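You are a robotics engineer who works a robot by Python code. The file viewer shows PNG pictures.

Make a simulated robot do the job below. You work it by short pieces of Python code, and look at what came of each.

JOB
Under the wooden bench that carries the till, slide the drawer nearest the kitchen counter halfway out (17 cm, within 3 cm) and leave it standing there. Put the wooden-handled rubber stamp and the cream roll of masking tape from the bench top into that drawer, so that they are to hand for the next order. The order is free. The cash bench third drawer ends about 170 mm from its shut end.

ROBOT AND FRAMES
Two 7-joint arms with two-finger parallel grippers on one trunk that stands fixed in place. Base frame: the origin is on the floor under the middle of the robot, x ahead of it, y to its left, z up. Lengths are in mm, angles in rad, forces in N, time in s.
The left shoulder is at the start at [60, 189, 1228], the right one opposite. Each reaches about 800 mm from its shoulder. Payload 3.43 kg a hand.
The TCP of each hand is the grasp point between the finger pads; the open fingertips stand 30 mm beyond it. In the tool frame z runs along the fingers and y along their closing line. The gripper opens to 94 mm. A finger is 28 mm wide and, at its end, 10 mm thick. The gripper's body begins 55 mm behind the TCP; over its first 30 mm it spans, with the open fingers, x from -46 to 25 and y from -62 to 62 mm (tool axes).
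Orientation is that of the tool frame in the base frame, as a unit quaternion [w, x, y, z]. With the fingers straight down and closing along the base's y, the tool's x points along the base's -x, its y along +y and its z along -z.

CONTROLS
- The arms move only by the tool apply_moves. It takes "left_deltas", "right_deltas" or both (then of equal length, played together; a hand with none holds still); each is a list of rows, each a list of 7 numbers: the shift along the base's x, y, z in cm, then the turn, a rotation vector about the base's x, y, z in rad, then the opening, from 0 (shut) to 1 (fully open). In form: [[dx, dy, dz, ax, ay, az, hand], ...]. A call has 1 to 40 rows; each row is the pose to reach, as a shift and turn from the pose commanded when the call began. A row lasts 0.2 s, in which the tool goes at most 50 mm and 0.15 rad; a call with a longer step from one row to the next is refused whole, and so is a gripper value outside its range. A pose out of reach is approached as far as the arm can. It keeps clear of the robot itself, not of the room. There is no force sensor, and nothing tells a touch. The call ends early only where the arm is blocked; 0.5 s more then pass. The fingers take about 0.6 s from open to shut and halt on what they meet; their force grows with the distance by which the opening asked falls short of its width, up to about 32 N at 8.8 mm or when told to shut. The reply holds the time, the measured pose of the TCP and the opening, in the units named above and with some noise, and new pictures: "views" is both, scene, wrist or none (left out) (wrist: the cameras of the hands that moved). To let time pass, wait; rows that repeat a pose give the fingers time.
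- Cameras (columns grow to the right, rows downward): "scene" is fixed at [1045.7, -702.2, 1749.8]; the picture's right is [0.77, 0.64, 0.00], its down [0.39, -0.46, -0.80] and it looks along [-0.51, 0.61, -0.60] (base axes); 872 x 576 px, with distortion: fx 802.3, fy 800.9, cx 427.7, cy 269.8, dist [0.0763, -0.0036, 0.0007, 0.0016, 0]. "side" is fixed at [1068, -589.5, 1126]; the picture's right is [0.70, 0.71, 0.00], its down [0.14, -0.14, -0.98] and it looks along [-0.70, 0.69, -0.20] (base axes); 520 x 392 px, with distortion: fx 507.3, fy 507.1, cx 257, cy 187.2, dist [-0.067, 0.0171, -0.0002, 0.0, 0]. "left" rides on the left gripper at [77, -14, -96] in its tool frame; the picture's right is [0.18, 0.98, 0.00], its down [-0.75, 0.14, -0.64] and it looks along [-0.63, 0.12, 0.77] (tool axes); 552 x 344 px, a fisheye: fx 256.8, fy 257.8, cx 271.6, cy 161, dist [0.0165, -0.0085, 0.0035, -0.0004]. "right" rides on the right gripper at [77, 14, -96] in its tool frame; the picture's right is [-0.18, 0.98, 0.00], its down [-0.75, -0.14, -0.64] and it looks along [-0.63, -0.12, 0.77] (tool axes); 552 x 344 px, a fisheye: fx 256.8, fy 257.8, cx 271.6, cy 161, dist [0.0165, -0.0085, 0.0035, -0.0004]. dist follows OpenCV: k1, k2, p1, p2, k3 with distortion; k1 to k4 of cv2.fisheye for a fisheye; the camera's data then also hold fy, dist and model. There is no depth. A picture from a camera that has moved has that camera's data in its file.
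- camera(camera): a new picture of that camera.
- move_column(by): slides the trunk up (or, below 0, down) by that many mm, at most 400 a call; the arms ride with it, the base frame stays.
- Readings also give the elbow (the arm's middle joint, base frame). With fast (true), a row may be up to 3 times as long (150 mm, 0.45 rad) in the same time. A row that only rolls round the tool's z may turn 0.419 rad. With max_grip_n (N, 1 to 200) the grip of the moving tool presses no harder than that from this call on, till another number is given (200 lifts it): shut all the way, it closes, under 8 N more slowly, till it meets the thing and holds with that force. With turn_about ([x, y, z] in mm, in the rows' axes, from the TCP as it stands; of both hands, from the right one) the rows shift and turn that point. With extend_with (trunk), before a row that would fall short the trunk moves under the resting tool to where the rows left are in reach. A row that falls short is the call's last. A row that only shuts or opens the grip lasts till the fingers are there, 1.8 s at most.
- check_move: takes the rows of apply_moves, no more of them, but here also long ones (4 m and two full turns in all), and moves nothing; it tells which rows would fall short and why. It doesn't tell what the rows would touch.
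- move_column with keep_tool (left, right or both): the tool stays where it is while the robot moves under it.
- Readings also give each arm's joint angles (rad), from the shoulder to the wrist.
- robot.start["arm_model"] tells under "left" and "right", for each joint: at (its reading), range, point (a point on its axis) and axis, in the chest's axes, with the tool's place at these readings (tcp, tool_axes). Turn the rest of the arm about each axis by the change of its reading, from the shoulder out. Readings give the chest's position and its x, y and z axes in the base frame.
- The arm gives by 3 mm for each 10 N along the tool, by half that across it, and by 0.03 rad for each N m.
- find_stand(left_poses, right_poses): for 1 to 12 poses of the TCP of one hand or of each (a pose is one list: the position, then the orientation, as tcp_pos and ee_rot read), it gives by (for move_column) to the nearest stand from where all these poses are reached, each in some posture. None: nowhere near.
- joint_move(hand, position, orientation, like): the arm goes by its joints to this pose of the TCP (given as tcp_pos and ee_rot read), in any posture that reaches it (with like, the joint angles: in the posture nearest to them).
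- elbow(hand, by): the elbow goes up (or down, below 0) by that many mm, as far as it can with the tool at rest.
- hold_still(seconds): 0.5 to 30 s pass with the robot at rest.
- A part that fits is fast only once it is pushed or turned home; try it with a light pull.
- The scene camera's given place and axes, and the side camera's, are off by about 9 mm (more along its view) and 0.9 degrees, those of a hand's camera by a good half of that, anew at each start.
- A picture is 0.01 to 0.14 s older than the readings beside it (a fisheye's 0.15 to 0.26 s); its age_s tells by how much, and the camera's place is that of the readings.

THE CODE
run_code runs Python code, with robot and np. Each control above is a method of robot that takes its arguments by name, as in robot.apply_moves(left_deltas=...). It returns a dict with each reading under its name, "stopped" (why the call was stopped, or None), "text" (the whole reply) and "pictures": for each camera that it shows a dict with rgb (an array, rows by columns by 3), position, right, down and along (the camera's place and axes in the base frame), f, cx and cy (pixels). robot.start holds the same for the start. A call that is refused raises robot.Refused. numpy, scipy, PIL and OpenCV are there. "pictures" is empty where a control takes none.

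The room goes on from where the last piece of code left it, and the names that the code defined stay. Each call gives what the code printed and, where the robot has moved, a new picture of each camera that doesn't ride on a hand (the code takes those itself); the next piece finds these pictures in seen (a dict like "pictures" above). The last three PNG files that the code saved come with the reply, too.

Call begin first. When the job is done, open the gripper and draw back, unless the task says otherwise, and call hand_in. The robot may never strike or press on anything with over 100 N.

Request:
begin()

```text
The code runs in /workdir/runs/start0.
t: 0.0
left_tcp_pos: [407.0, 352.6, 1033.8]
left_ee_rot: [-0.001, 0.0, 1.0, 0.0]
left_grip_width: 94.1
left_joint angles: [0.44, 0.452, 0.374, 1.761, 0.0, 0.553, -0.44]
left_elbow: [249.5, 279.1, 1453.9]
right_tcp_pos: [414.3, -5.9, 1069.2]
right_ee_rot: [0.0, 0.0, 1.0, -0.001]
right_grip_width: 94.0
right_joint angles: [-0.476, 0.325, 0.527, 1.578, 0.0, 0.712, 0.476]
right_elbow: [229.7, -101.6, 1456.0]
trunk travel left (down, up): [-800.0, 190.0]
chest position: [1.6, 1.3, 1228.3]
chest axes: [[1.0, 0.0, -0.0016], [0.0, 1.0, -0.001], [0.0016, 0.001, 1.0]]
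at 0 s; pictures: scene, side
```

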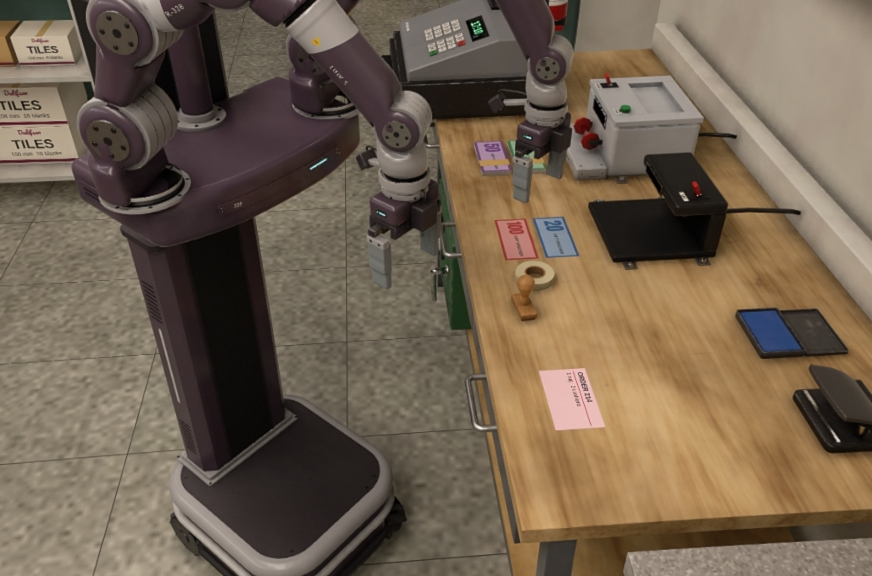

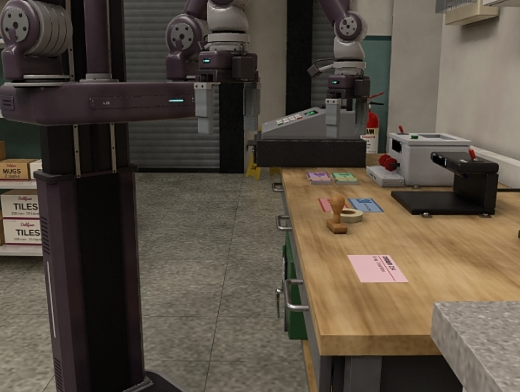

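```python
import cv2, json
from PIL import Image
print(robot.start.keys())
print(robot.start['arm_model'])
P={}
for c in ['scene','side','left','right']:
    r=robot.camera(camera=c)
    p=r['pictures'][c]; P[c]=p
    print(c,{k:v for k,v in p.items() if k!='rgb'})
def save(p,name,s=2,box=None):
    im=Image.fromarray(p['rgb'] if isinstance(p,dict) else p)
    if box: im=im.crop(box)
    im=im.resize((int(im.width*s),int(im.height*s)),Image.LANCZOS); im.save(name)
save(P['left'],'l.png');save(P['right'],'r.png');save(P['scene'],'s.png',3,(380,180,700,576))
print(r['text'])
```

```text
dict_keys(['stopped', 'text', 't', 'left_tcp_pos', 'left_ee_rot', 'left_grip_width', 'left_joint angles', 'left_elbow', 'right_tcp_pos', 'right_ee_rot', 'right_grip_width', 'right_joint angles', 'right_elbow', 'trunk travel left (down, up)', 'chest position', 'chest axes', 'pictures', 'arm_model'])
{'left': {'at': [0.43895, 0.45239, 0.37315, 1.76156, 0.00017, 0.55414, -0.4393], 'range': [[-2.25147, 2.25147], [-0.31416, 2.70526], [-0.45379, 1.65806], [0.03491, 2.56563], [-2.86234, 2.86234], [-2.00713, 0.95993], [-3.00197, 3.00197]], 'point': [[58.2, 187.7, -99.3], [58.1, 187.6, 0.7], [120.7, 216.9, 143.6], [247.4, 276.4, 226.1], [315.4, 308.4, 170.9], [403.4, 349.7, 14.7], [403.5, 349.8, -55.3]], 'axis': [[-0.0016, -0.001, 1.0], [-0.425, 0.9052, 0.0002], [-0.425, 0.9052, 0.0002], [-0.425, 0.9052, 0.0002], [-0.478, -0.2247, 0.8492], [-0.4252, 0.9051, 0.0001], [-0.002, -0.0011, 1.0]], 'slides': [False, False, False, False, False, False, False], 'tcp': [403.8, 349.9, -190.3], 'tool_axes': [[-1.0, 0.0001, -0.002], [0.0001, 1.0, 0.0011], [0.002, 0.0011, -1.0]]}, 'right': {'at': [-0.47578, 0.32376, 0.52761, 1.5769, -0.00035, 0.71262, 0.47613], 'range': [[-2.25147, 2.25147], [-0.31416, 2.70526], [-0.45379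, 1.65806], [0.03491, 2.56563], [-2.86234, 2.86234], [-2.00713, 0.95993], [-3.00197, 3.00197]], 'point': [[58.2, -190.0, -99.7], [58.1, -190.1, 0.3], [102.7, -167.1, 150.9], [229.1, -102.0, 229.7], [302.8, -64.0, 187.1], [410.0, -8.7, 48.2], [410.1, -8.6, -21.8]], 'axis': [[0.0016, 0.001, -1.0], [-0.4581, 0.8889, 0.0002], [-0.4581, 0.8889, 0.0002], [-0.4581, 0.8889, 0.0002], [0.5827, 0.3005, -0.7551], [-0.4584, 0.8888, -0.0001], [0.0022, 0.001, -1.0]], 'slides': [False, False, False, False, False, False, False], 'tcp': [410.4, -8.5, -156.8], 'tool_axes': [[-1.0, 0.0, -0.0022], [0.0, 1.0, 0.001], [0.0022, 0.001, -1.0]]}}
scene {'position': array([1045.7, -702.2, 1749.8]), 'right': array([0.7652, 0.6438, 0.    ]), 'down': array([ 0.3881, -0.4612, -0.7979]), 'along': array([-0.5137,  0.6105, -0.6028]), 'f': 802.3, 'cx': 427.7, 'cy': 269.8, 'fy': 800.9, 'dist': array([ 0.0763, -0.0036,  0.0007,  0.0016,  0.    ]), 'model': 'radial', 'age_s': 0.055}
side {'position': array([1068. , -589.5, 1126. ]), 'right': array([0.7028, 0.7114, 0.    ]), 'down': array([ 0.145 , -0.1432, -0.979 ]), 'along': array([-0.6965,  0.688 , -0.2038]), 'f': 507.3, 'cx': 257.0, 'cy': 187.2, 'fy': 507.1, 'dist': array([-0.067 ,  0.0171, -0.0002,  0.    ,  0.    ]), 'model': 'radial', 'age_s': 0.064}
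left {'position': array([ 330.2,  338.6, 1130.9]), 'right': array([-1.852e-01,  9.827e-01, -5.000e-04]), 'down': array([0.7529, 0.1423, 0.6426]), 'along': array([ 0.6316,  0.1186, -0.7662]), 'f': 256.8, 'cx': 271.6, 'cy': 161.0, 'fy': 257.8, 'dist': array([ 0.0165, -0.0085,  0.0035, -0.0004]), 'model': 'fisheye', 'age_s': 0.2}
right {'position': array([ 337.5,    7.6, 1164.1]), 'right': array([ 0.1846,  0.9828, -0.0013]), 'down': array([ 0.7543, -0.1409,  0.6412]), 'along': array([ 0.6301, -0.1194, -0.7673]), 'f': 256.8, 'cx': 271.6, 'cy': 161.0, 'fy': 257.8, 'dist': array([ 0.0165, -0.0085,  0.0035, -0.0004]), 'model': 'fisheye', 'age_s': 0.181}
taken
at 0 s; pictures: l.png, r.png, s.png
```

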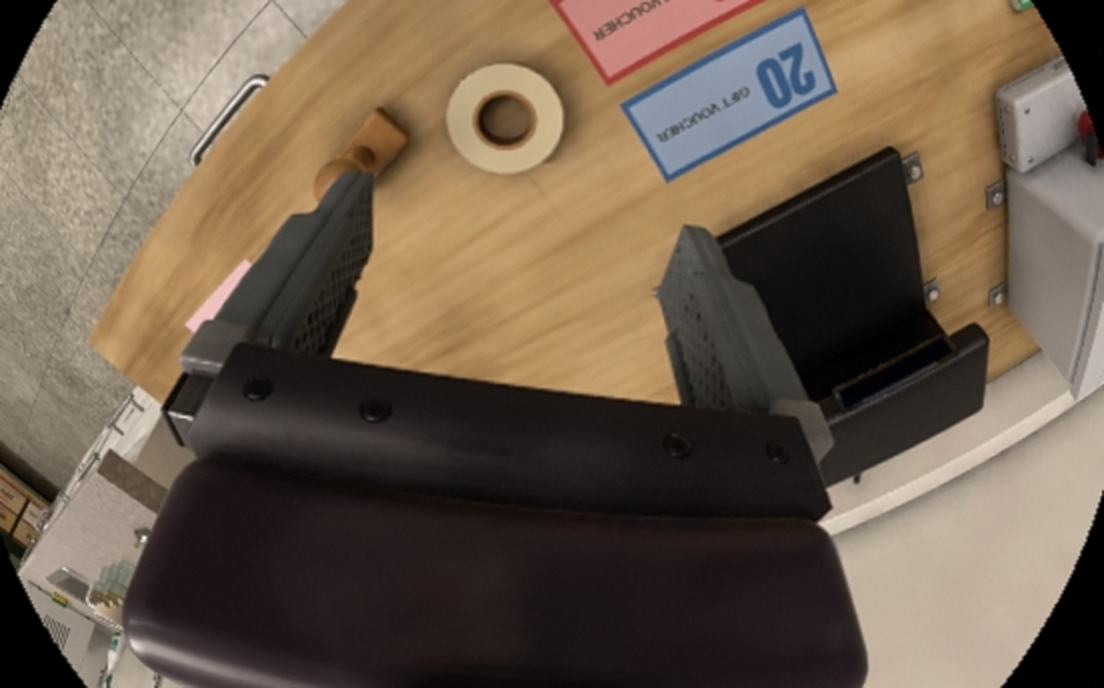

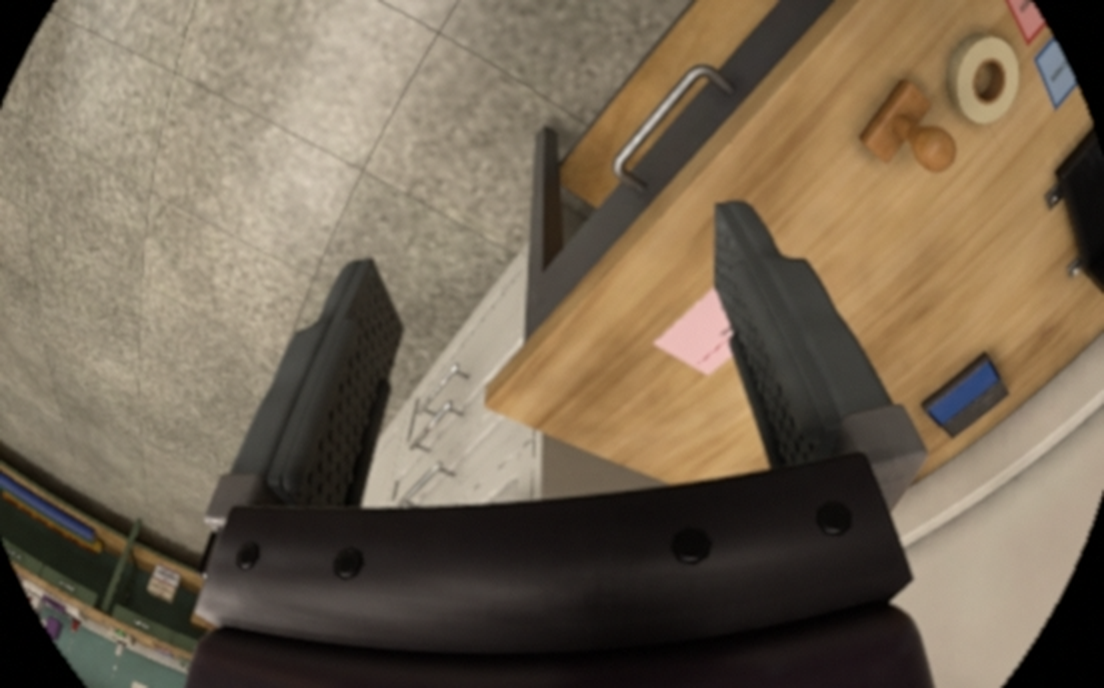

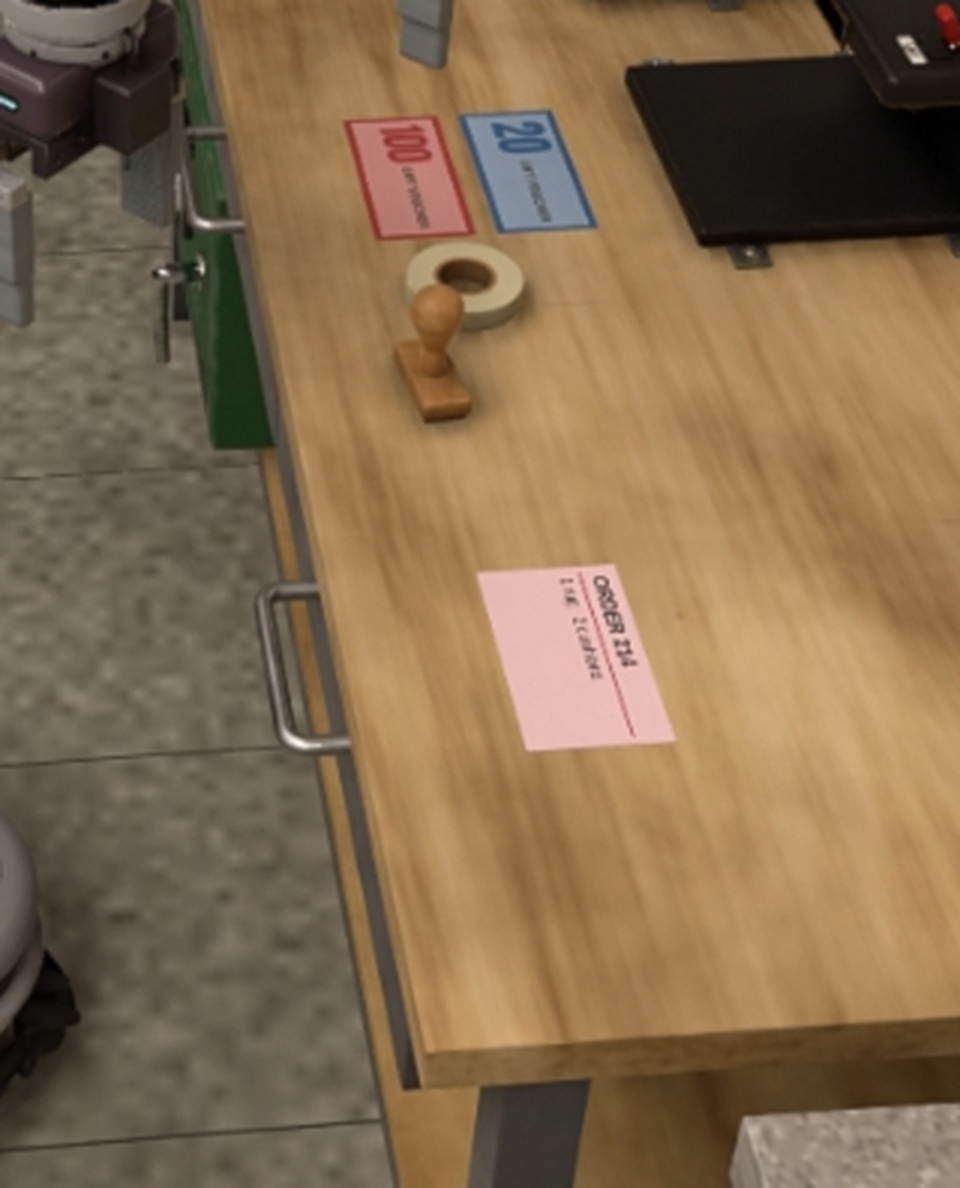

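```python
from scipy.spatial.transform import Rotation as Rot
def Kof(p): return np.array([[p['f'],0,p['cx']],[0,p['fy'],p['cy']],[0,0,1.]])
def Rof(p): return np.array([p['right'],p['down'],p['along']])
def ray(p,uv):
    pt=np.array([[uv]],float)
    if p['model']=='fisheye':
        x=(uv[0]-p['cx'])/p['f']; y=(uv[1]-p['cy'])/p['fy']; td=np.hypot(x,y); t=td; k=p['dist']
        for _ in range(30): t=td/(1+k[0]*t**2+k[1]*t**4+k[2]*t**6+k[3]*t**8)
        v=np.array([np.sin(t)*x/max(td,1e-9),np.sin(t)*y/max(td,1e-9),np.cos(t)])
    else:
        n=cv2.undistortPoints(pt,Kof(p),np.array(p['dist'],float))[0,0]; v=np.array([n[0],n[1],1])
    d=Rof(p).T@v
    return np.array(p['position'],float),d/np.linalg.norm(d)
def proj(p,X):
    X=np.atleast_2d(X).astype(float); c=(X-p['position'])@Rof(p).T
    if p['model']=='fisheye':
        r=np.hypot(c[:,0],c[:,1]); t=np.arctan2(r,c[:,2]); k=p['dist']
        td=t*(1+k[0]*t**2+k[1]*t**4+k[2]*t**6+k[3]*t**8)
        return np.c_[p['cx']+p['f']*td*c[:,0]/np.maximum(r,1e-9),p['cy']+p['fy']*td*c[:,1]/np.maximum(r,1e-9)]
    return cv2.projectPoints(c,np.zeros(3),np.zeros(3),Kof(p),np.array(p['dist'],float))[0][:,0]
def tri(*obs):
    A=np.zeros((3,3));b=np.zeros(3);rs=[]
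    for p,uv in obs:
        o,d=ray(p,uv);M=np.eye(3)-np.outer(d,d);A+=M;b+=M@o;rs.append((o,M))
    X=np.linalg.solve(A,b)
    return X.round(1),[round(float(np.linalg.norm(M@(X-o))),1) for o,M in rs]
def onz(p,uv,z):
    o,d=ray(p,uv); return (o+d*(z-o[2])/d[2]).round(1)
S=P['scene'];D=P['side'];L=P['left'];R=P['right']
sc=lambda u,v:(380+u/3,180+v/3)
h=lambda u,v:(u/2,v/2)
print('tape top c',tri((S,sc(466,275)),(L,h(505,118)),(R,h(989,80))))
print('knob',tri((S,sc(437,310)),(R,h(933,149)),(D,(337,205))))
print('blue corner',tri((S,sc(497,233)),(L,h(622,104)),(R,h(1036,58))))
print('blue corner2',tri((S,sc(597,228)),(L,h(668,182)),(R,h(1058,108))))
print('red corner2',tri((S,sc(473,236)),(L,h(609,85)),(R,h(1030,44))))
print('pink',tri((S,sc(527,750)),(R,h(654,342)),(D,(361,282))))
print('bench corner',tri((S,sc(426,1052)),(R,h(486,402)),(D,(319,336)),(L,h(90,343))))
print('handle a',tri((S,sc(268,594)),(R,h(703,71)),(L,h(258,79))))
print('handle b',tri((S,sc(296,742)),(R,h(620,166)),(L,h(195,158))))
save(D,'d.png',4,(250,150,480,392))
save(S,'s.png',2)
```

```text
tape top c (array([426.8, 337.2, 843.3]), [5.0, 5.4, 0.9])
knob (array([463.5, 249.9, 881.7]), [5.2, 4.0, 8.7])
blue corner (array([407.4, 404. , 831.5]), [4.8, 5.3, 3.8])
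blue corner2 (array([452.1, 449.5, 830.5]), [6.3, 7.5, 5.6])
red corner2 (array([396.8, 393.3, 831. ]), [4.7, 4.4, 4.4])
pink (array([659. ,  49.3, 822.5]), [5.0, 0.5, 5.2])
bench corner (array([ 717. , -122.3,  815. ]), [4.4, 2.1, 8.2, 5.1])
handle a (array([444.6, 123.1, 739.3]), [2.2, 1.3, 1.8])
handle b (array([524.1,  44.2, 735.1]), [3.2, 2.4, 2.3])
at 0 s; pictures: d.png, s.png
```

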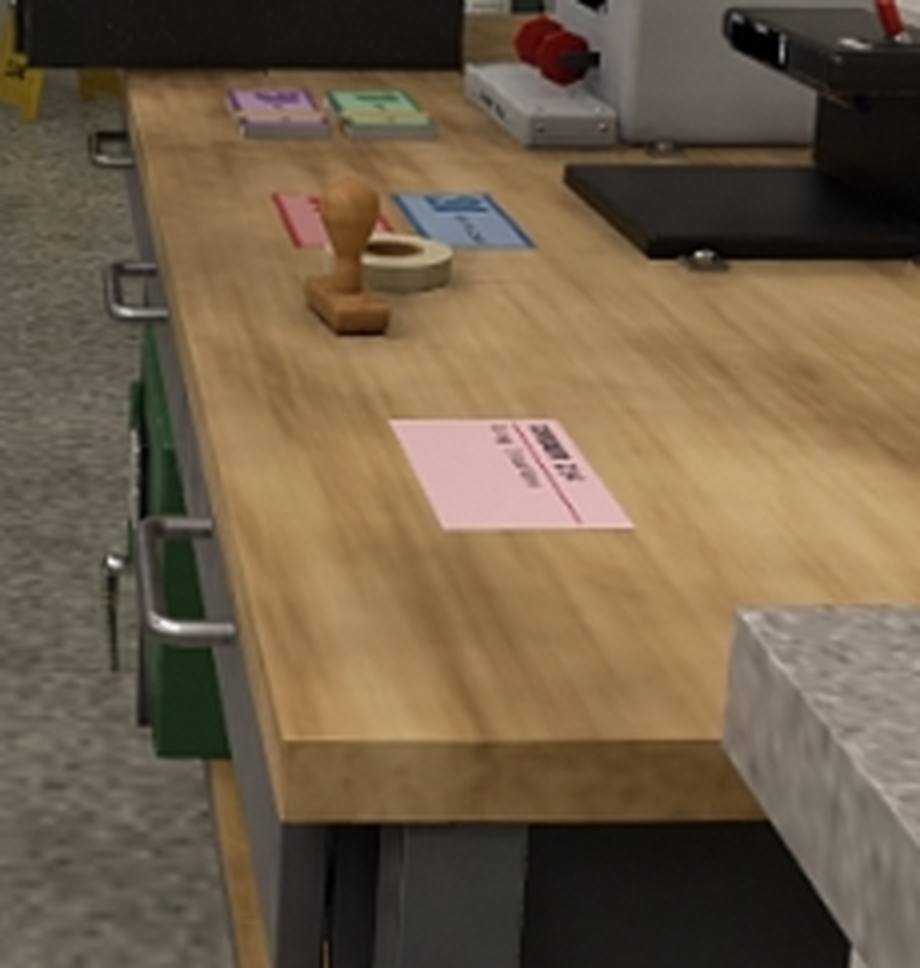

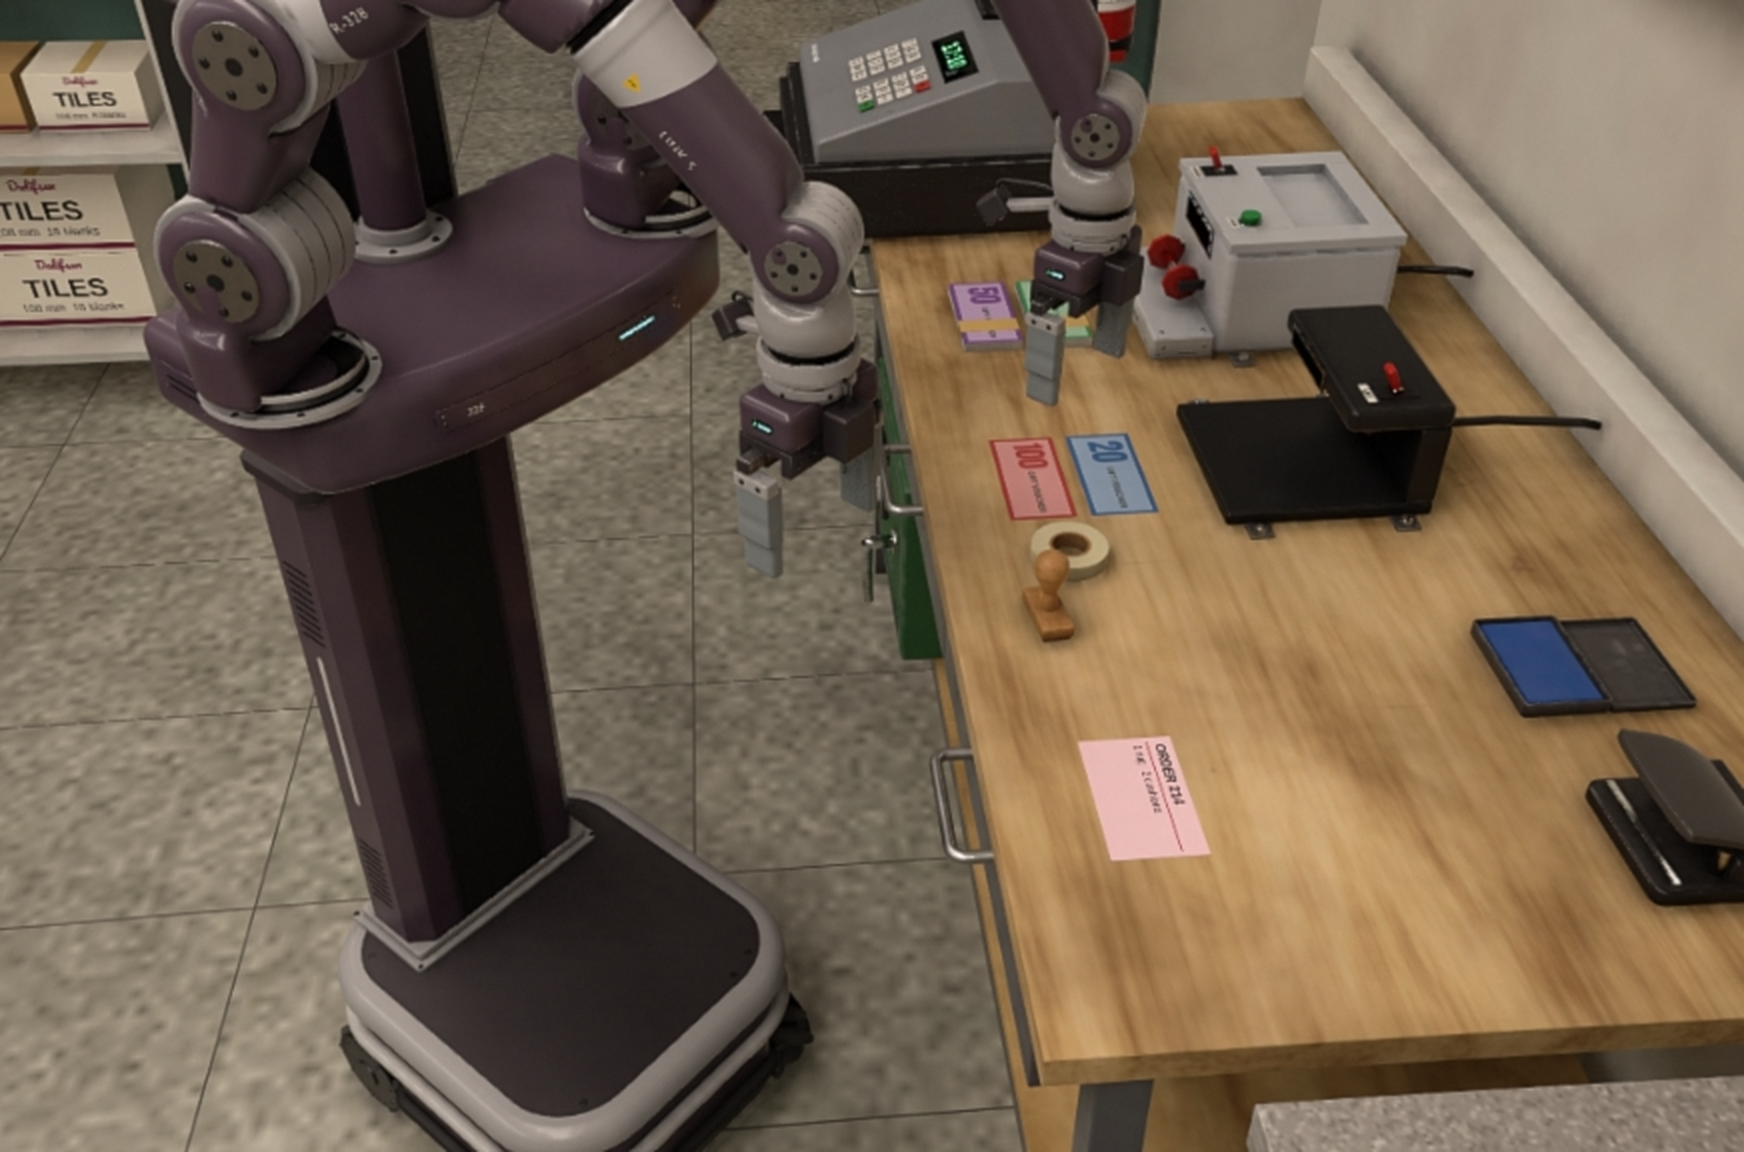

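```python
def q2R(q): return Rot.from_quat([q[1],q[2],q[3],q[0]])
def R2q(R):
    q=R.as_quat(); return [float(q[3]),float(q[0]),float(q[1]),float(q[2])]
state={'last':robot.start}
CMD={h_:[np.array(robot.start[h_+'_tcp_pos'],float),q2R(robot.start[h_+'_ee_rot']),1.0] for h_ in ['left','right']}
def rows_to(hand,pos,Rt=None,grip=None,step=25,astep=0.1,hold=0,start=None):
    p0,R0,g0=start or CMD[hand]
    pos=np.array(pos,float); Rt=R0 if Rt is None else Rt; g=g0 if grip is None else grip
    dp=pos-p0; rv=(Rt*R0.inv()).as_rotvec()
    n=int(max(1,np.ceil(np.linalg.norm(dp)/step),np.ceil(np.linalg.norm(rv)/astep)))
    rows=[list(map(float,[*(dp*k/n/10),*(rv*k/n),g])) for k in range(1,n+1)]
    rows+= [rows[-1]]*hold
    return rows,[pos,Rt,g]
def show(r,hand):
    print(hand,'t',r.get('t'),'stopped',r['stopped'],'pos',r[hand+'_tcp_pos'],'q',r[hand+'_ee_rot'],'w',r[hand+'_grip_width'],'j',r[hand+'_joint angles'],'elb',r[hand+'_elbow'],'chest',r['chest position'])
def go(hand,pos=None,Rt=None,grip=None,step=25,astep=0.1,hold=0,**kw):
    if pos is None: pos=CMD[hand][0]
    rows,new=rows_to(hand,pos,Rt,grip,step,astep,hold)
    r=robot.apply_moves(**{hand+'_deltas':rows},**kw)
    CMD[hand]=new; state['last']=r; show(r,hand)
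    e=np.array(r[hand+'_tcp_pos'])-new[0]; ea=(q2R(r[hand+'_ee_rot'])*new[1].inv()).magnitude()
    print('  err',e.round(1),round(ea,3))
    if r['stopped'] or np.linalg.norm(e)>8: print(r['text']); raise RuntimeError('move off')
    return r
def chk(hand,pos,Rt=None):
    rows,_=rows_to(hand,pos,Rt,None,40,0.14)
    r=robot.check_move(**{hand+'_deltas':rows}); print(r['text'])
def cam(c):
    r=robot.camera(camera=c); p=r['pictures'][c]
    return p
ez=np.array([0,0,1.])
th=np.radians(45)
def frame(th):
    nin=np.array([np.cos(th),np.sin(th),0]); u=np.array([np.sin(th),-np.cos(th),0]); return nin,u
nin,u=frame(th)
def Rh(a,sgn=1):
    z=nin*np.cos(a)-ez*np.sin(a); x=-u*sgn; y=np.cross(z,x)
    return Rot.from_matrix(np.c_[x,y,z])
def Rdown(yaw): return Rot.from_rotvec([0,0,yaw])*Rot.from_matrix(np.diag([-1,1,-1.]))
H=np.array([484,84,737.])
for a in [0,20,30,45]:
    Rr=Rh(np.radians(a)); z=Rr.as_matrix()[:,2]
    poses=[[*map(float,H-z*15-nin*d),*R2q(Rr)] for d in (0,85,170,230)]
    print(a,robot.find_stand(right_poses=poses)['text'])
    chk('right',H-z*15,Rr)
    chk('right',H-z*15-nin*230,Rr)
```

```text
0 by: -200.0
right hand would fall short: row 11, 12, 13 (row 11: joint 4, 6 at its end (1 is at the shoulder); short by 23.0 mm and 0.122 rad; the last pose is in reach with the trunk moved by -50.0 mm; with extend_with the robot looks for a place from which the rows are in reach)
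right hand would fall short: row 8, 9, 10, 11, 12, 13 (row 8: joint 3, 6 at its end (1 is at the shoulder); short by 10.0 mm and 0.052 rad; another posture of the arm reaches the last pose; with extend_with the robot looks for a place from which the rows are in reach)
20 by: -100.0
every row is in reach
right hand would fall short: row 8, 9, 10, 11 (row 8: joint 3, 6 at its end (1 is at the shoulder); short by 7.0 mm and 0.035 rad; another posture of the arm reaches the last pose; with extend_with the robot looks for a place from which the rows are in reach)
30 by: -100.0
every row is in reach
right hand would fall short: row 9, 10 (row 9: joint 3, 6 at its end (1 is at the shoulder); short by 36.0 mm and 0.14 rad; another posture of the arm reaches the last pose; with extend_with the robot looks for a place from which the rows are in reach)
45 by: -100.0
every row is in reach
every row is in reach
at 0 s; pictures: scene, side
```

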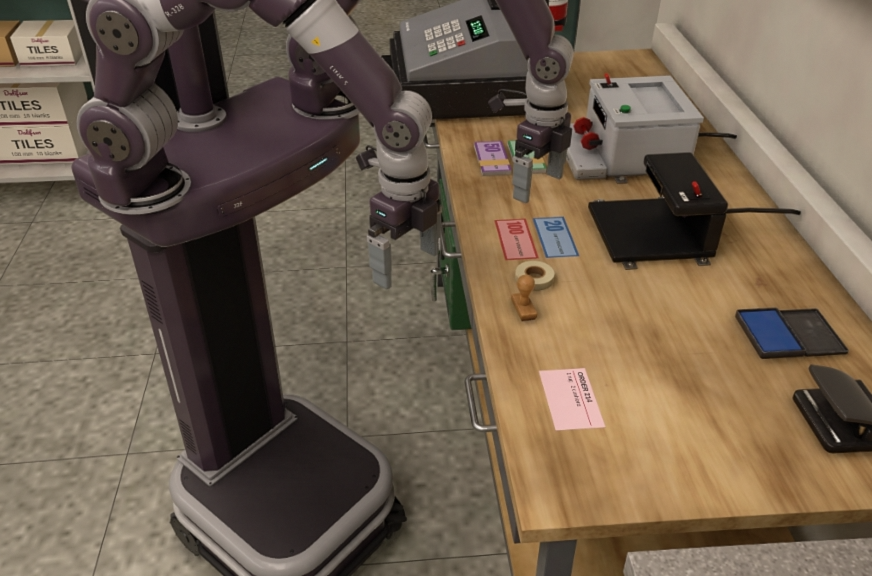

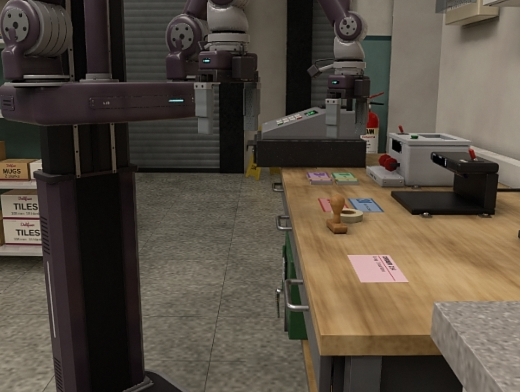

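```python
r=robot.move_column(by=-100,keep_tool='both'); print(r['text'])
V=[]
R45=Rh(np.radians(45)); z45=R45.as_matrix()[:,2]
go('right',[400,-20,980],Rdown(-np.pi/4)); robot.hold_still(seconds=0.5); V.append(cam('right'))
go('right',H-z45*150+u*20,R45); robot.hold_still(seconds=0.5); V.append(cam('right'))
save(V[0],'a.png');save(V[1],'b.png')
```

```text
t: 2.1
left_tcp_pos: [406.4, 352.1, 1035.3]
left_ee_rot: [-0.001, 0.0, 1.0, 0.0]
left_grip_width: 94.1
left_joint angles: [0.44, 0.237, 0.382, 1.684, 0.0, 0.838, -0.44]
left_elbow: [201.9, 256.4, 1394.2]
right_tcp_pos: [413.4, -6.5, 1070.4]
right_ee_rot: [0.0, 0.0, 1.0, -0.001]
right_grip_width: 94.0
right_joint angles: [-0.476, 0.237, 0.349, 1.59, 0.0, 0.965, 0.476]
right_elbow: [195.6, -119.2, 1399.7]
trunk travel left (down, up): [-700.0, 290.0]
chest position: [0.8, 1.9, 1134.9]
chest axes: [[1.0, 0.0, -0.0013], [0.0, 1.0, -0.0009], [0.0013, 0.0009, 1.0]]
right t 4.8 stopped None pos [397.9, -20.2, 980.7] q [-0.001, 0.383, 0.924, -0.002] w 94.0 j [-0.461, 0.281, 0.492, 1.689, 0.002, 0.681, 1.246] elb [223.7, -111.5, 1377.8] chest [0.9, 1.9, 1135.0]
  err [-2.1 -0.2  0.7] 0.004
right t 7.5 stopped None pos [422.4, -7.3, 843.1] q [0.145, 0.355, 0.853, 0.354] w 94.0 j [-0.291, 0.038, 1.637, 1.178, 2.435, 0.546, -1.304] elb [217.1, -143.0, 1238.6] chest [0.6, 2.1, 1131.1]
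  err [-0.7 -2.2  0. ] 0.004
at 8 s; pictures: scene, side, a.png, b.png
```

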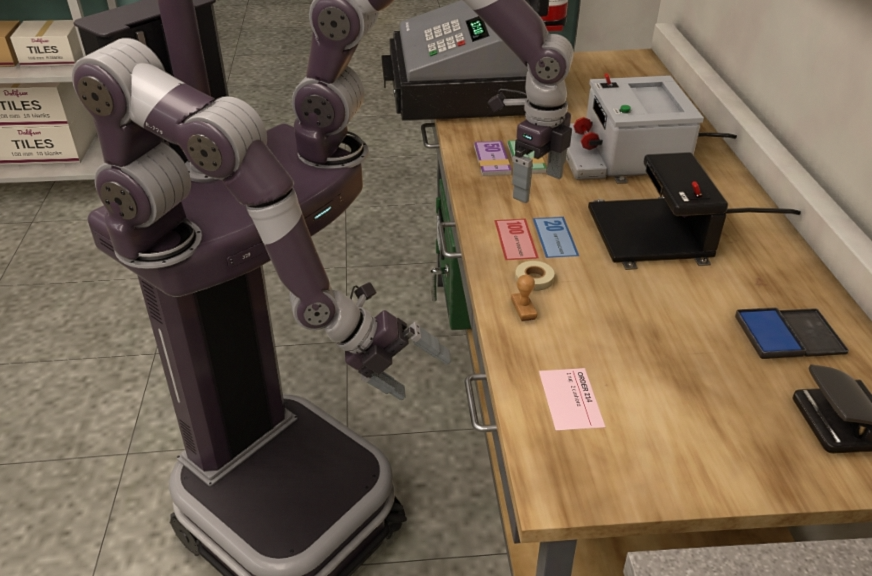

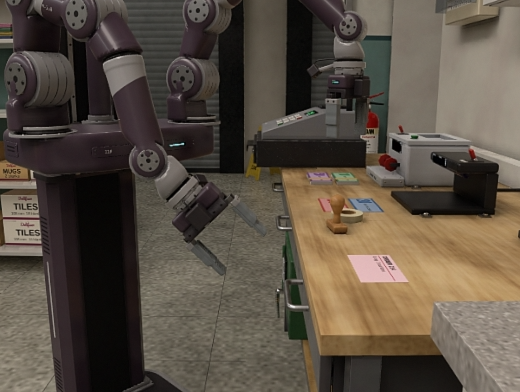

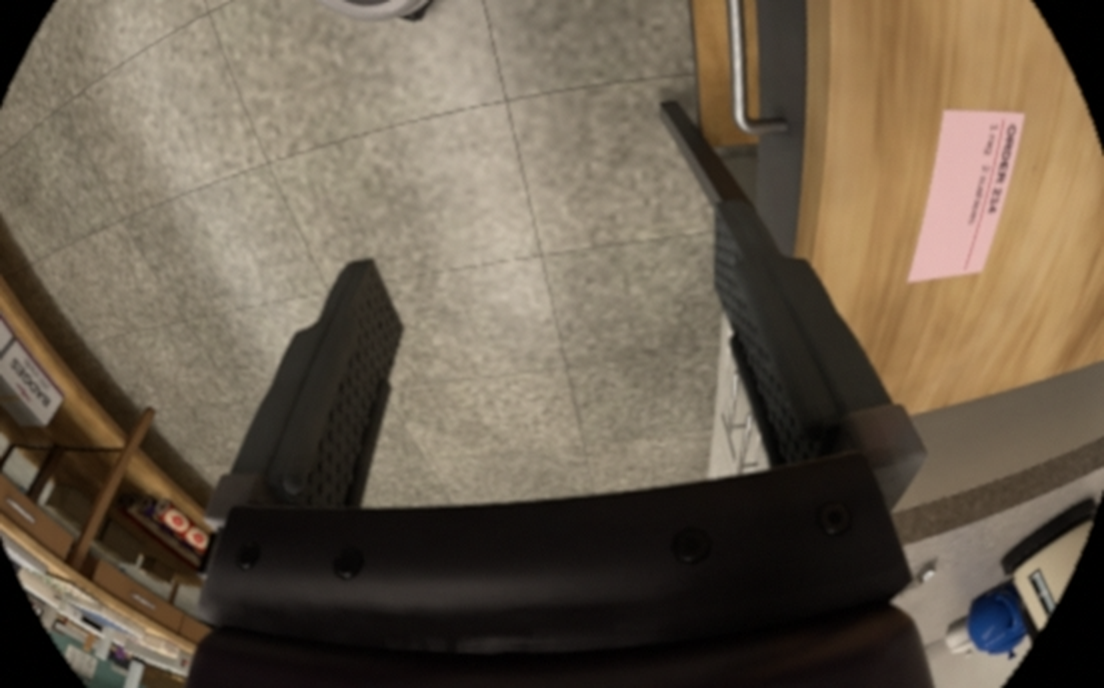

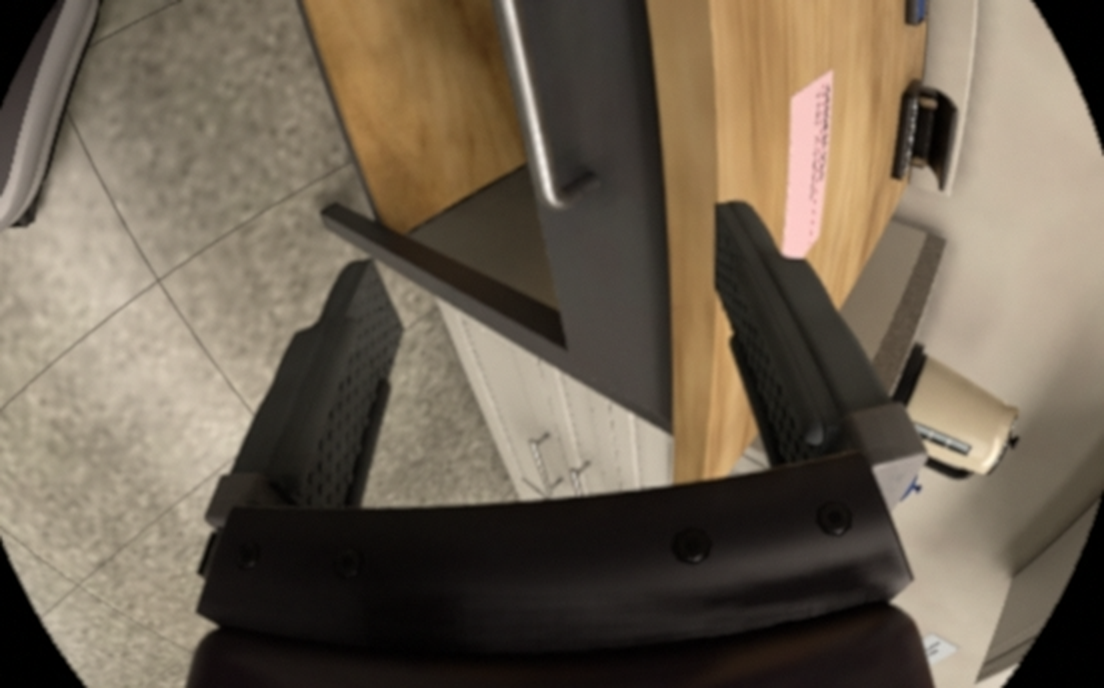

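```python
go('right',H-z45*140-u*60,R45); robot.hold_still(seconds=0.5); V.append(cam('right'))
go('right',H-z45*80-u*20,R45,grip=0.6); robot.hold_still(seconds=0.5); V.append(cam('right'))
save(V[2],'a.png');save(V[3],'b.png')
for v in V: print(proj(v,[[444.6,123.1,739.3],[524.1,44.2,735.1]])*2)
```

```text
right t 9.3 stopped None pos [370.6, 54.8, 836.2] q [0.142, 0.353, 0.855, 0.354] w 94.0 j [-0.585, 0.031, 1.641, 1.257, 2.862, 0.578, -1.477] elb [191.9, -101.0, 1240.5] chest [0.7, 0.6, 1131.5]
  err [-1.  -1.6  0.2] 0.009
right t 10.8 stopped None pos [428.4, 56.8, 795.1] q [0.146, 0.353, 0.853, 0.355] w 56.0 j [-0.492, 0.403, 1.452, 1.059, 2.754, 0.576, -1.45] elb [243.3, -93.3, 1195.4] chest [1.4, 1.3, 1126.5]
  err [-1.5 -1.3  1.5] 0.003
[[737.32392937 -44.35082996]
 [744.77767414 115.20319241]]
[[516.4758429  -35.41458609]
 [555.78985926 180.78672974]]
[[551.17217307 135.70647838]
 [580.11453462 314.55346492]]
[[533.05525109  83.97500076]
 [575.0552539  325.84522055]]
at 11 s; pictures: scene, side, a.png, b.png
```

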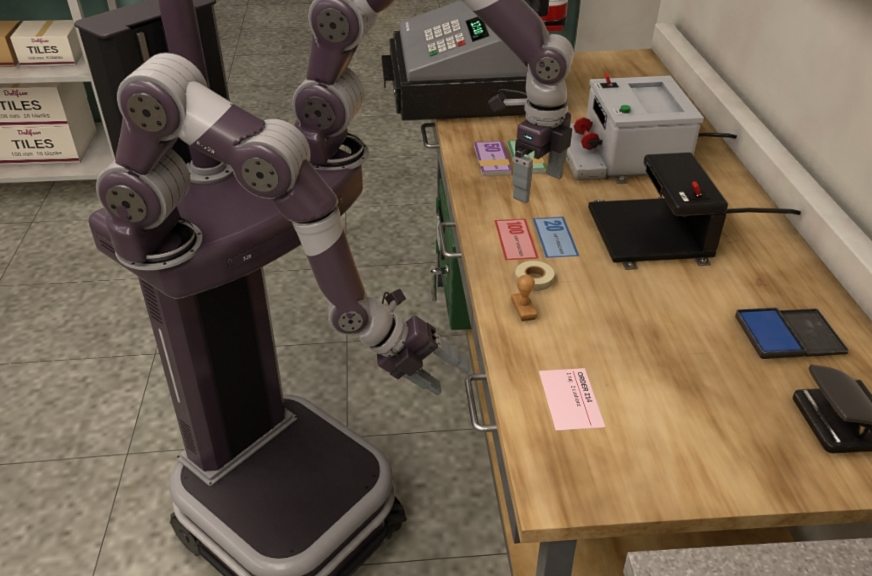

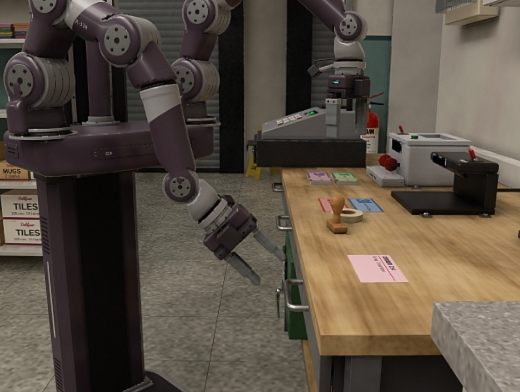

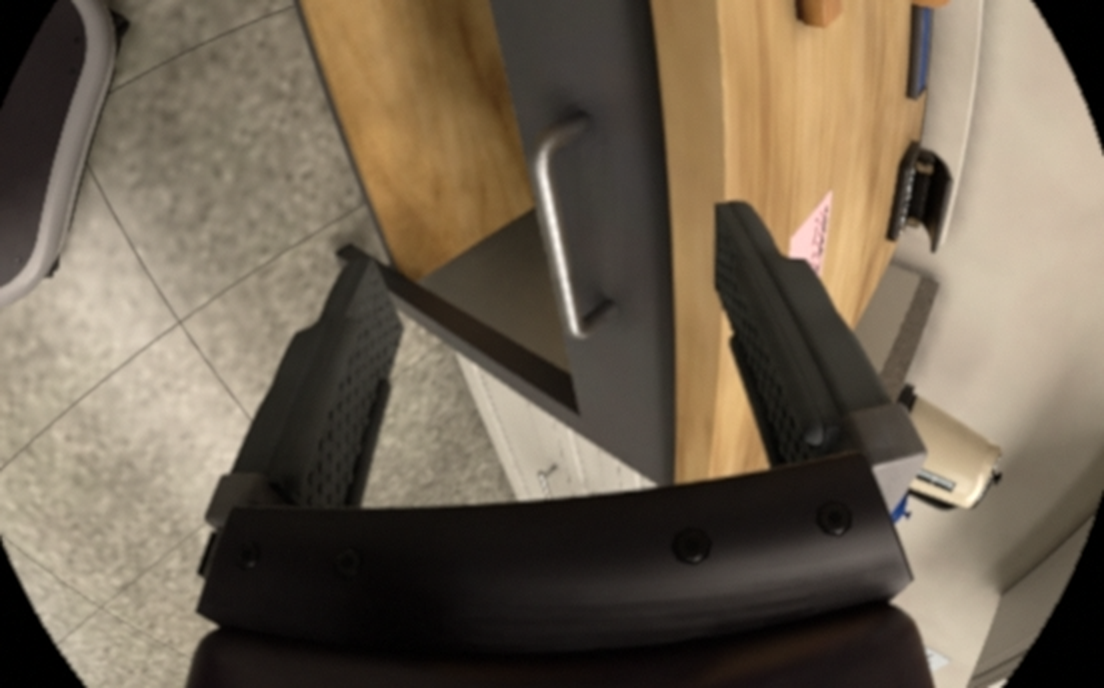

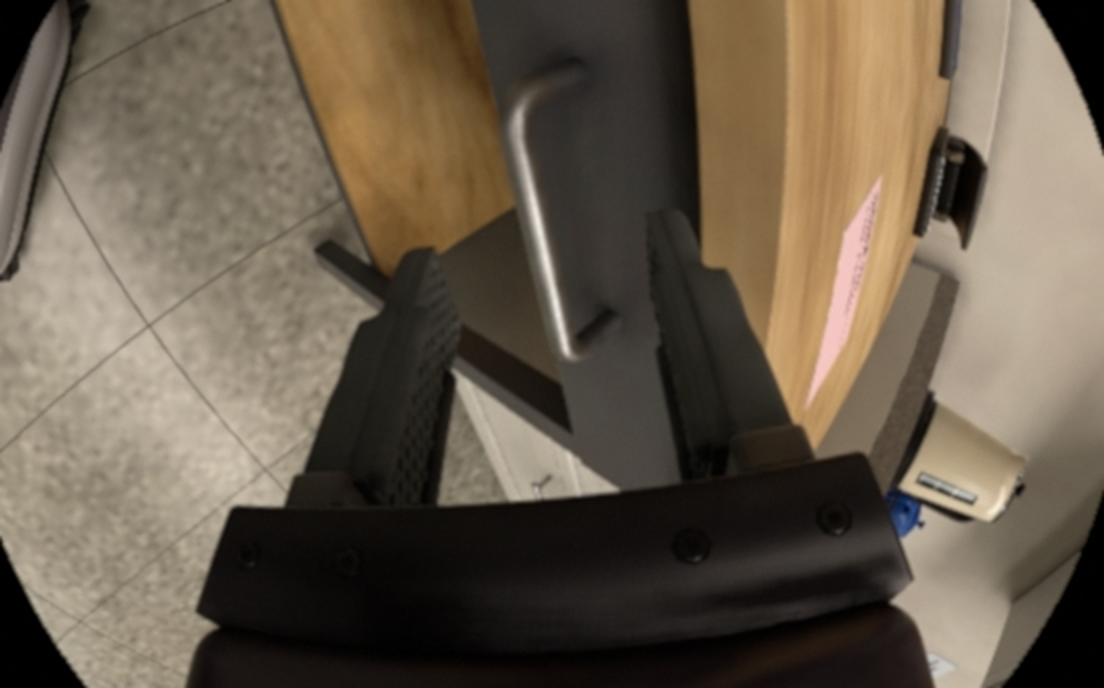

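```python
from scipy.optimize import least_squares
sd=lambda u_,v:(250+u_/4,150+v/4)
views={'S':(S,'scene'),'D':(D,'side'),'L':(L,'left'),'R':(R,'right'),'V0':(V[0],'right'),'V1':(V[1],'right'),'V2':(V[2],'right'),'V3':(V[3],'right')}
OBS={
'pA':{'R':h(654,342),'V0':h(908,282),'V3':h(806,411),'S':sc(527,750),'D':sd(445,529)},
'pB':{'R':h(709,375),'V0':h(981,272),'S':sc(676,741),'D':sd(634,527)},
'pC':{'V0':h(944,111),'V1':h(791,97),'V3':h(843,235),'S':sc(477,572),'D':sd(388,420),'L':h(248,260)},
'pD':{'V0':h(1024,113),'V1':h(833,70),'V2':h(831,191),'V3':h(882,175),'S':sc(614,563),'D':sd(544,420)},
'ha':{'R':h(704,66),'V2':h(539,145),'V3':h(512,95),'S':sc(262,591),'D':sd(145,527),'L':h(257,75)},
'hb':{'R':h(614,168),'V0':h(743,128),'V1':h(556,205),'V2':h(579,336),'V3':h(570,357),'S':sc(290,746),'D':sd(155,631),'L':h(190,160)},
'fa':{'R':h(732,90),'V2':h(586,123),'V3':h(580,72)},
'fb':{'R':h(645,188),'V0':h(786,125),'V1':h(594,179),'V2':h(608,307),'V3':h(612,318)},
'corner':{'S':sc(426,1052),'R':h(486,402),'D':sd(283,741),'L':h(90,343)},
'b1':{'S':sc(497,233),'L':h(622,104),'R':h(1036,58)},
'b2':{'S':sc(597,228),'L':h(668,182),'R':h(1058,108),'D':sd(537,248)},
'b3':{'S':sc(552,110),'L':h(836,92),'D':sd(487,194)},
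'b4':{'S':sc(459,114),'L':h(805,8),'D':sd(392,194)},
'r2':{'S':sc(473,236),'L':h(609,85),'R':h(1030,44)},
'tape':{'S':sc(466,275),'L':h(505,118),'R':h(989,80),'D':sd(397,249)},
'knob':{'S':sc(437,310),'R':h(933,149),'D':sd(351,206)},
}
cams=['scene','side','left','right']
def corr(p,c):
    q=dict(p); Rm=Rof(p); q['position']=np.array(p['position'])+Rm.T@c[:3]
    R2=Rot.from_rotvec(c[3:]).as_matrix()@Rm; q['right'],q['down'],q['along']=R2; return q
def BA(OBS,views,extra=None):
    names=list(OBS); X0=np.array([tri(*[(views[v][0],uv) for v,uv in OBS[n].items()])[0] for n in names])
    sig=np.array([[6,6,9,.01,.01,.01]]*2+[[3.5,3.5,5,.006,.006,.006]]*2)
    def f(x):
        C=x[:24].reshape(4,6); X=x[24:].reshape(-1,3); res=[(C/sig).ravel()]
        cv={v:corr(p,C[cams.index(c)]) for v,(p,c) in views.items()}
        for n,Xi in zip(names,X):
            for v,uv in OBS[n].items(): res.append((proj(cv[v],Xi)[0]-uv)/1.0)
        if extra: res.append(extra(dict(zip(names,X)),cv))
        return np.concatenate(res)
    s=least_squares(f,np.r_[np.zeros(24),X0.ravel()],loss='soft_l1',x_scale=np.r_[sig.ravel(),np.ones(X0.size)])
    C=dict(zip(cams,s.x[:24].reshape(4,6))); X=dict(zip(names,s.x[24:].reshape(-1,3)))
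    print('rms',np.sqrt(np.mean(s.fun[24:]**2)))
    for c in cams: print(c,C[c][:3].round(1),np.degrees(C[c][3:]).round(2))
    for n in names: print(n,X[n].round(1))
    return C,X
flat=['pA','pB','pC','pD','corner','b1','b2','b3','b4','r2']
def extra(X,cv):
    z=np.array([X[n][2] for n in flat]); return np.r_[(z-z.mean())/0.5,(X['ha'][2]-X['hb'][2])/0.5]
C,X=BA(OBS,views,extra)
d=X['hb']-X['ha']; print('bar',np.degrees(np.arctan2(d[1],d[0])),np.linalg.norm(d))
# bench edge
Sc=corr(S,C['scene']); zt=X['pA'][2]
E=np.array([onz(Sc,sc(*q),zt) for q in [(426,1052),(355,750),(247,225),(200,0)]]); print(E)
d=E[0]-E[-1]; print('edge',np.degrees(np.arctan2(d[1],d[0])))
print(proj(V[3],CMD['right'][0])*2)
```

```text
rms 0.5425626504317165
scene [-1.2  2.7  6.8] [ 0.22  0.19 -0.35]
side [2.8 0.7 0.4] [ 0.21 -0.   -0.02]
left [ 0.5  1.9 -7.5] [ 0.15  0.23 -0.21]
right [ 0.3 -3.6  4.9] [0.33 0.68 0.63]
pA [659.7  44.3 818.1]
pB [712.5  97.1 818. ]
pC [570.9 132.5 818. ]
pD [622.4 185.6 818. ]
ha [439.6 115.7 734.6]
hb [524.3  31.4 734.7]
fa [465.  139.1 733.1]
fb [548.4  54.4 732. ]
corner [ 719.1 -130.1  817.7]
b1 [407.1 403.3 818. ]
b2 [453.  448.5 818. ]
b3 [356.9 545.2 818. ]
b4 [311.  501.4 818. ]
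r2 [396.4 392.2 818. ]
tape [427.1 333.2 832.9]
knob [465.2 242.3 880.1]
bar -44.86219493215297 119.50164421830229
[[ 719.2 -131.3  818.1]
 [ 593.7  -10.7  818.1]
 [ 277.6  306.   818.1]
 [  75.9  506.9  818.1]]
edge -44.771980544006624
[[550.96673771 306.18554321]]
at 11 s; pictures: none, as the robot has not moved
```

```python
th=np.radians(45.15); nin,u=frame(th); R45=Rh(np.radians(45)); z45=R45.as_matrix()[:,2]
H=(X['ha']+X['hb'])/2; print(H)
def ccam(c):
    p=cam(c); return corr(p,C[c])
def overlay(p,pts,name,s=2,box=None,lines=()):
    im=Image.fromarray(p['rgb']); x0=y0=0
    if box: im=im.crop(box); x0,y0=box[:2]
    a=np.array(im.resize((int(im.width*s),int(im.height*s)),Image.LANCZOS))
    T=lambda Q:(proj(p,Q)-[x0,y0])*s
    if len(pts):
        for q in T(pts): cv2.circle(a,(int(q[0]),int(q[1])),3,(255,0,0),-1)
    for A,B in lines:
        q=T(np.linspace(A,B,20)).astype(np.int32); cv2.polylines(a,[q],False,(0,255,0),1)
    Image.fromarray(a).save(name)
def toolpts(r,hand):
    p=np.array(r[hand+'_tcp_pos']);Rr=q2R(r[hand+'_ee_rot']);w=r[hand+'_grip_width']/2
    return p+Rr.apply([[sx*14,sy*w,30] for sx in(-1,1) for sy in (-1,1)]+[[0,0,0]])
go('right',H-z45*50,R45,grip=0.32,step=15); r=robot.hold_still(seconds=0.6); show(r,'right')
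p=ccam('right'); overlay(p,toolpts(r,'right'),'a.png',lines=[(X['ha'],X['hb'])])
p=ccam('side'); overlay(p,toolpts(r,'right'),'b.png',5,(200,210,360,350),lines=[(X['ha'],X['hb'])])
p=ccam('scene'); overlay(p,toolpts(r,'right'),'c.png',5,(370,300,540,450),lines=[(X['ha'],X['hb'])])
```

```text
[481.92602056  73.58828594 734.67124197]
right t 12.3 stopped None pos [455.4, 47.2, 769.3] q [0.146, 0.353, 0.853, 0.355] w 30.1 j [-0.424, 0.572, 1.379, 0.946, 2.655, 0.565, -1.41] elb [261.9, -99.4, 1172.1] chest [1.5, 1.3, 1126.5]
  err [-1.6 -1.3 -0.7] 0.003
right t 12.9 stopped None pos [455.4, 45.7, 770.9] q [0.146, 0.353, 0.853, 0.355] w 30.1 j [-0.422, 0.574, 1.379, 0.946, 2.653, 0.565, -1.41] elb [261.9, -99.4, 1172.1] chest [1.3, 1.3, 1126.4]
at 13 s; pictures: scene, side, a.png, b.png, c.png
```

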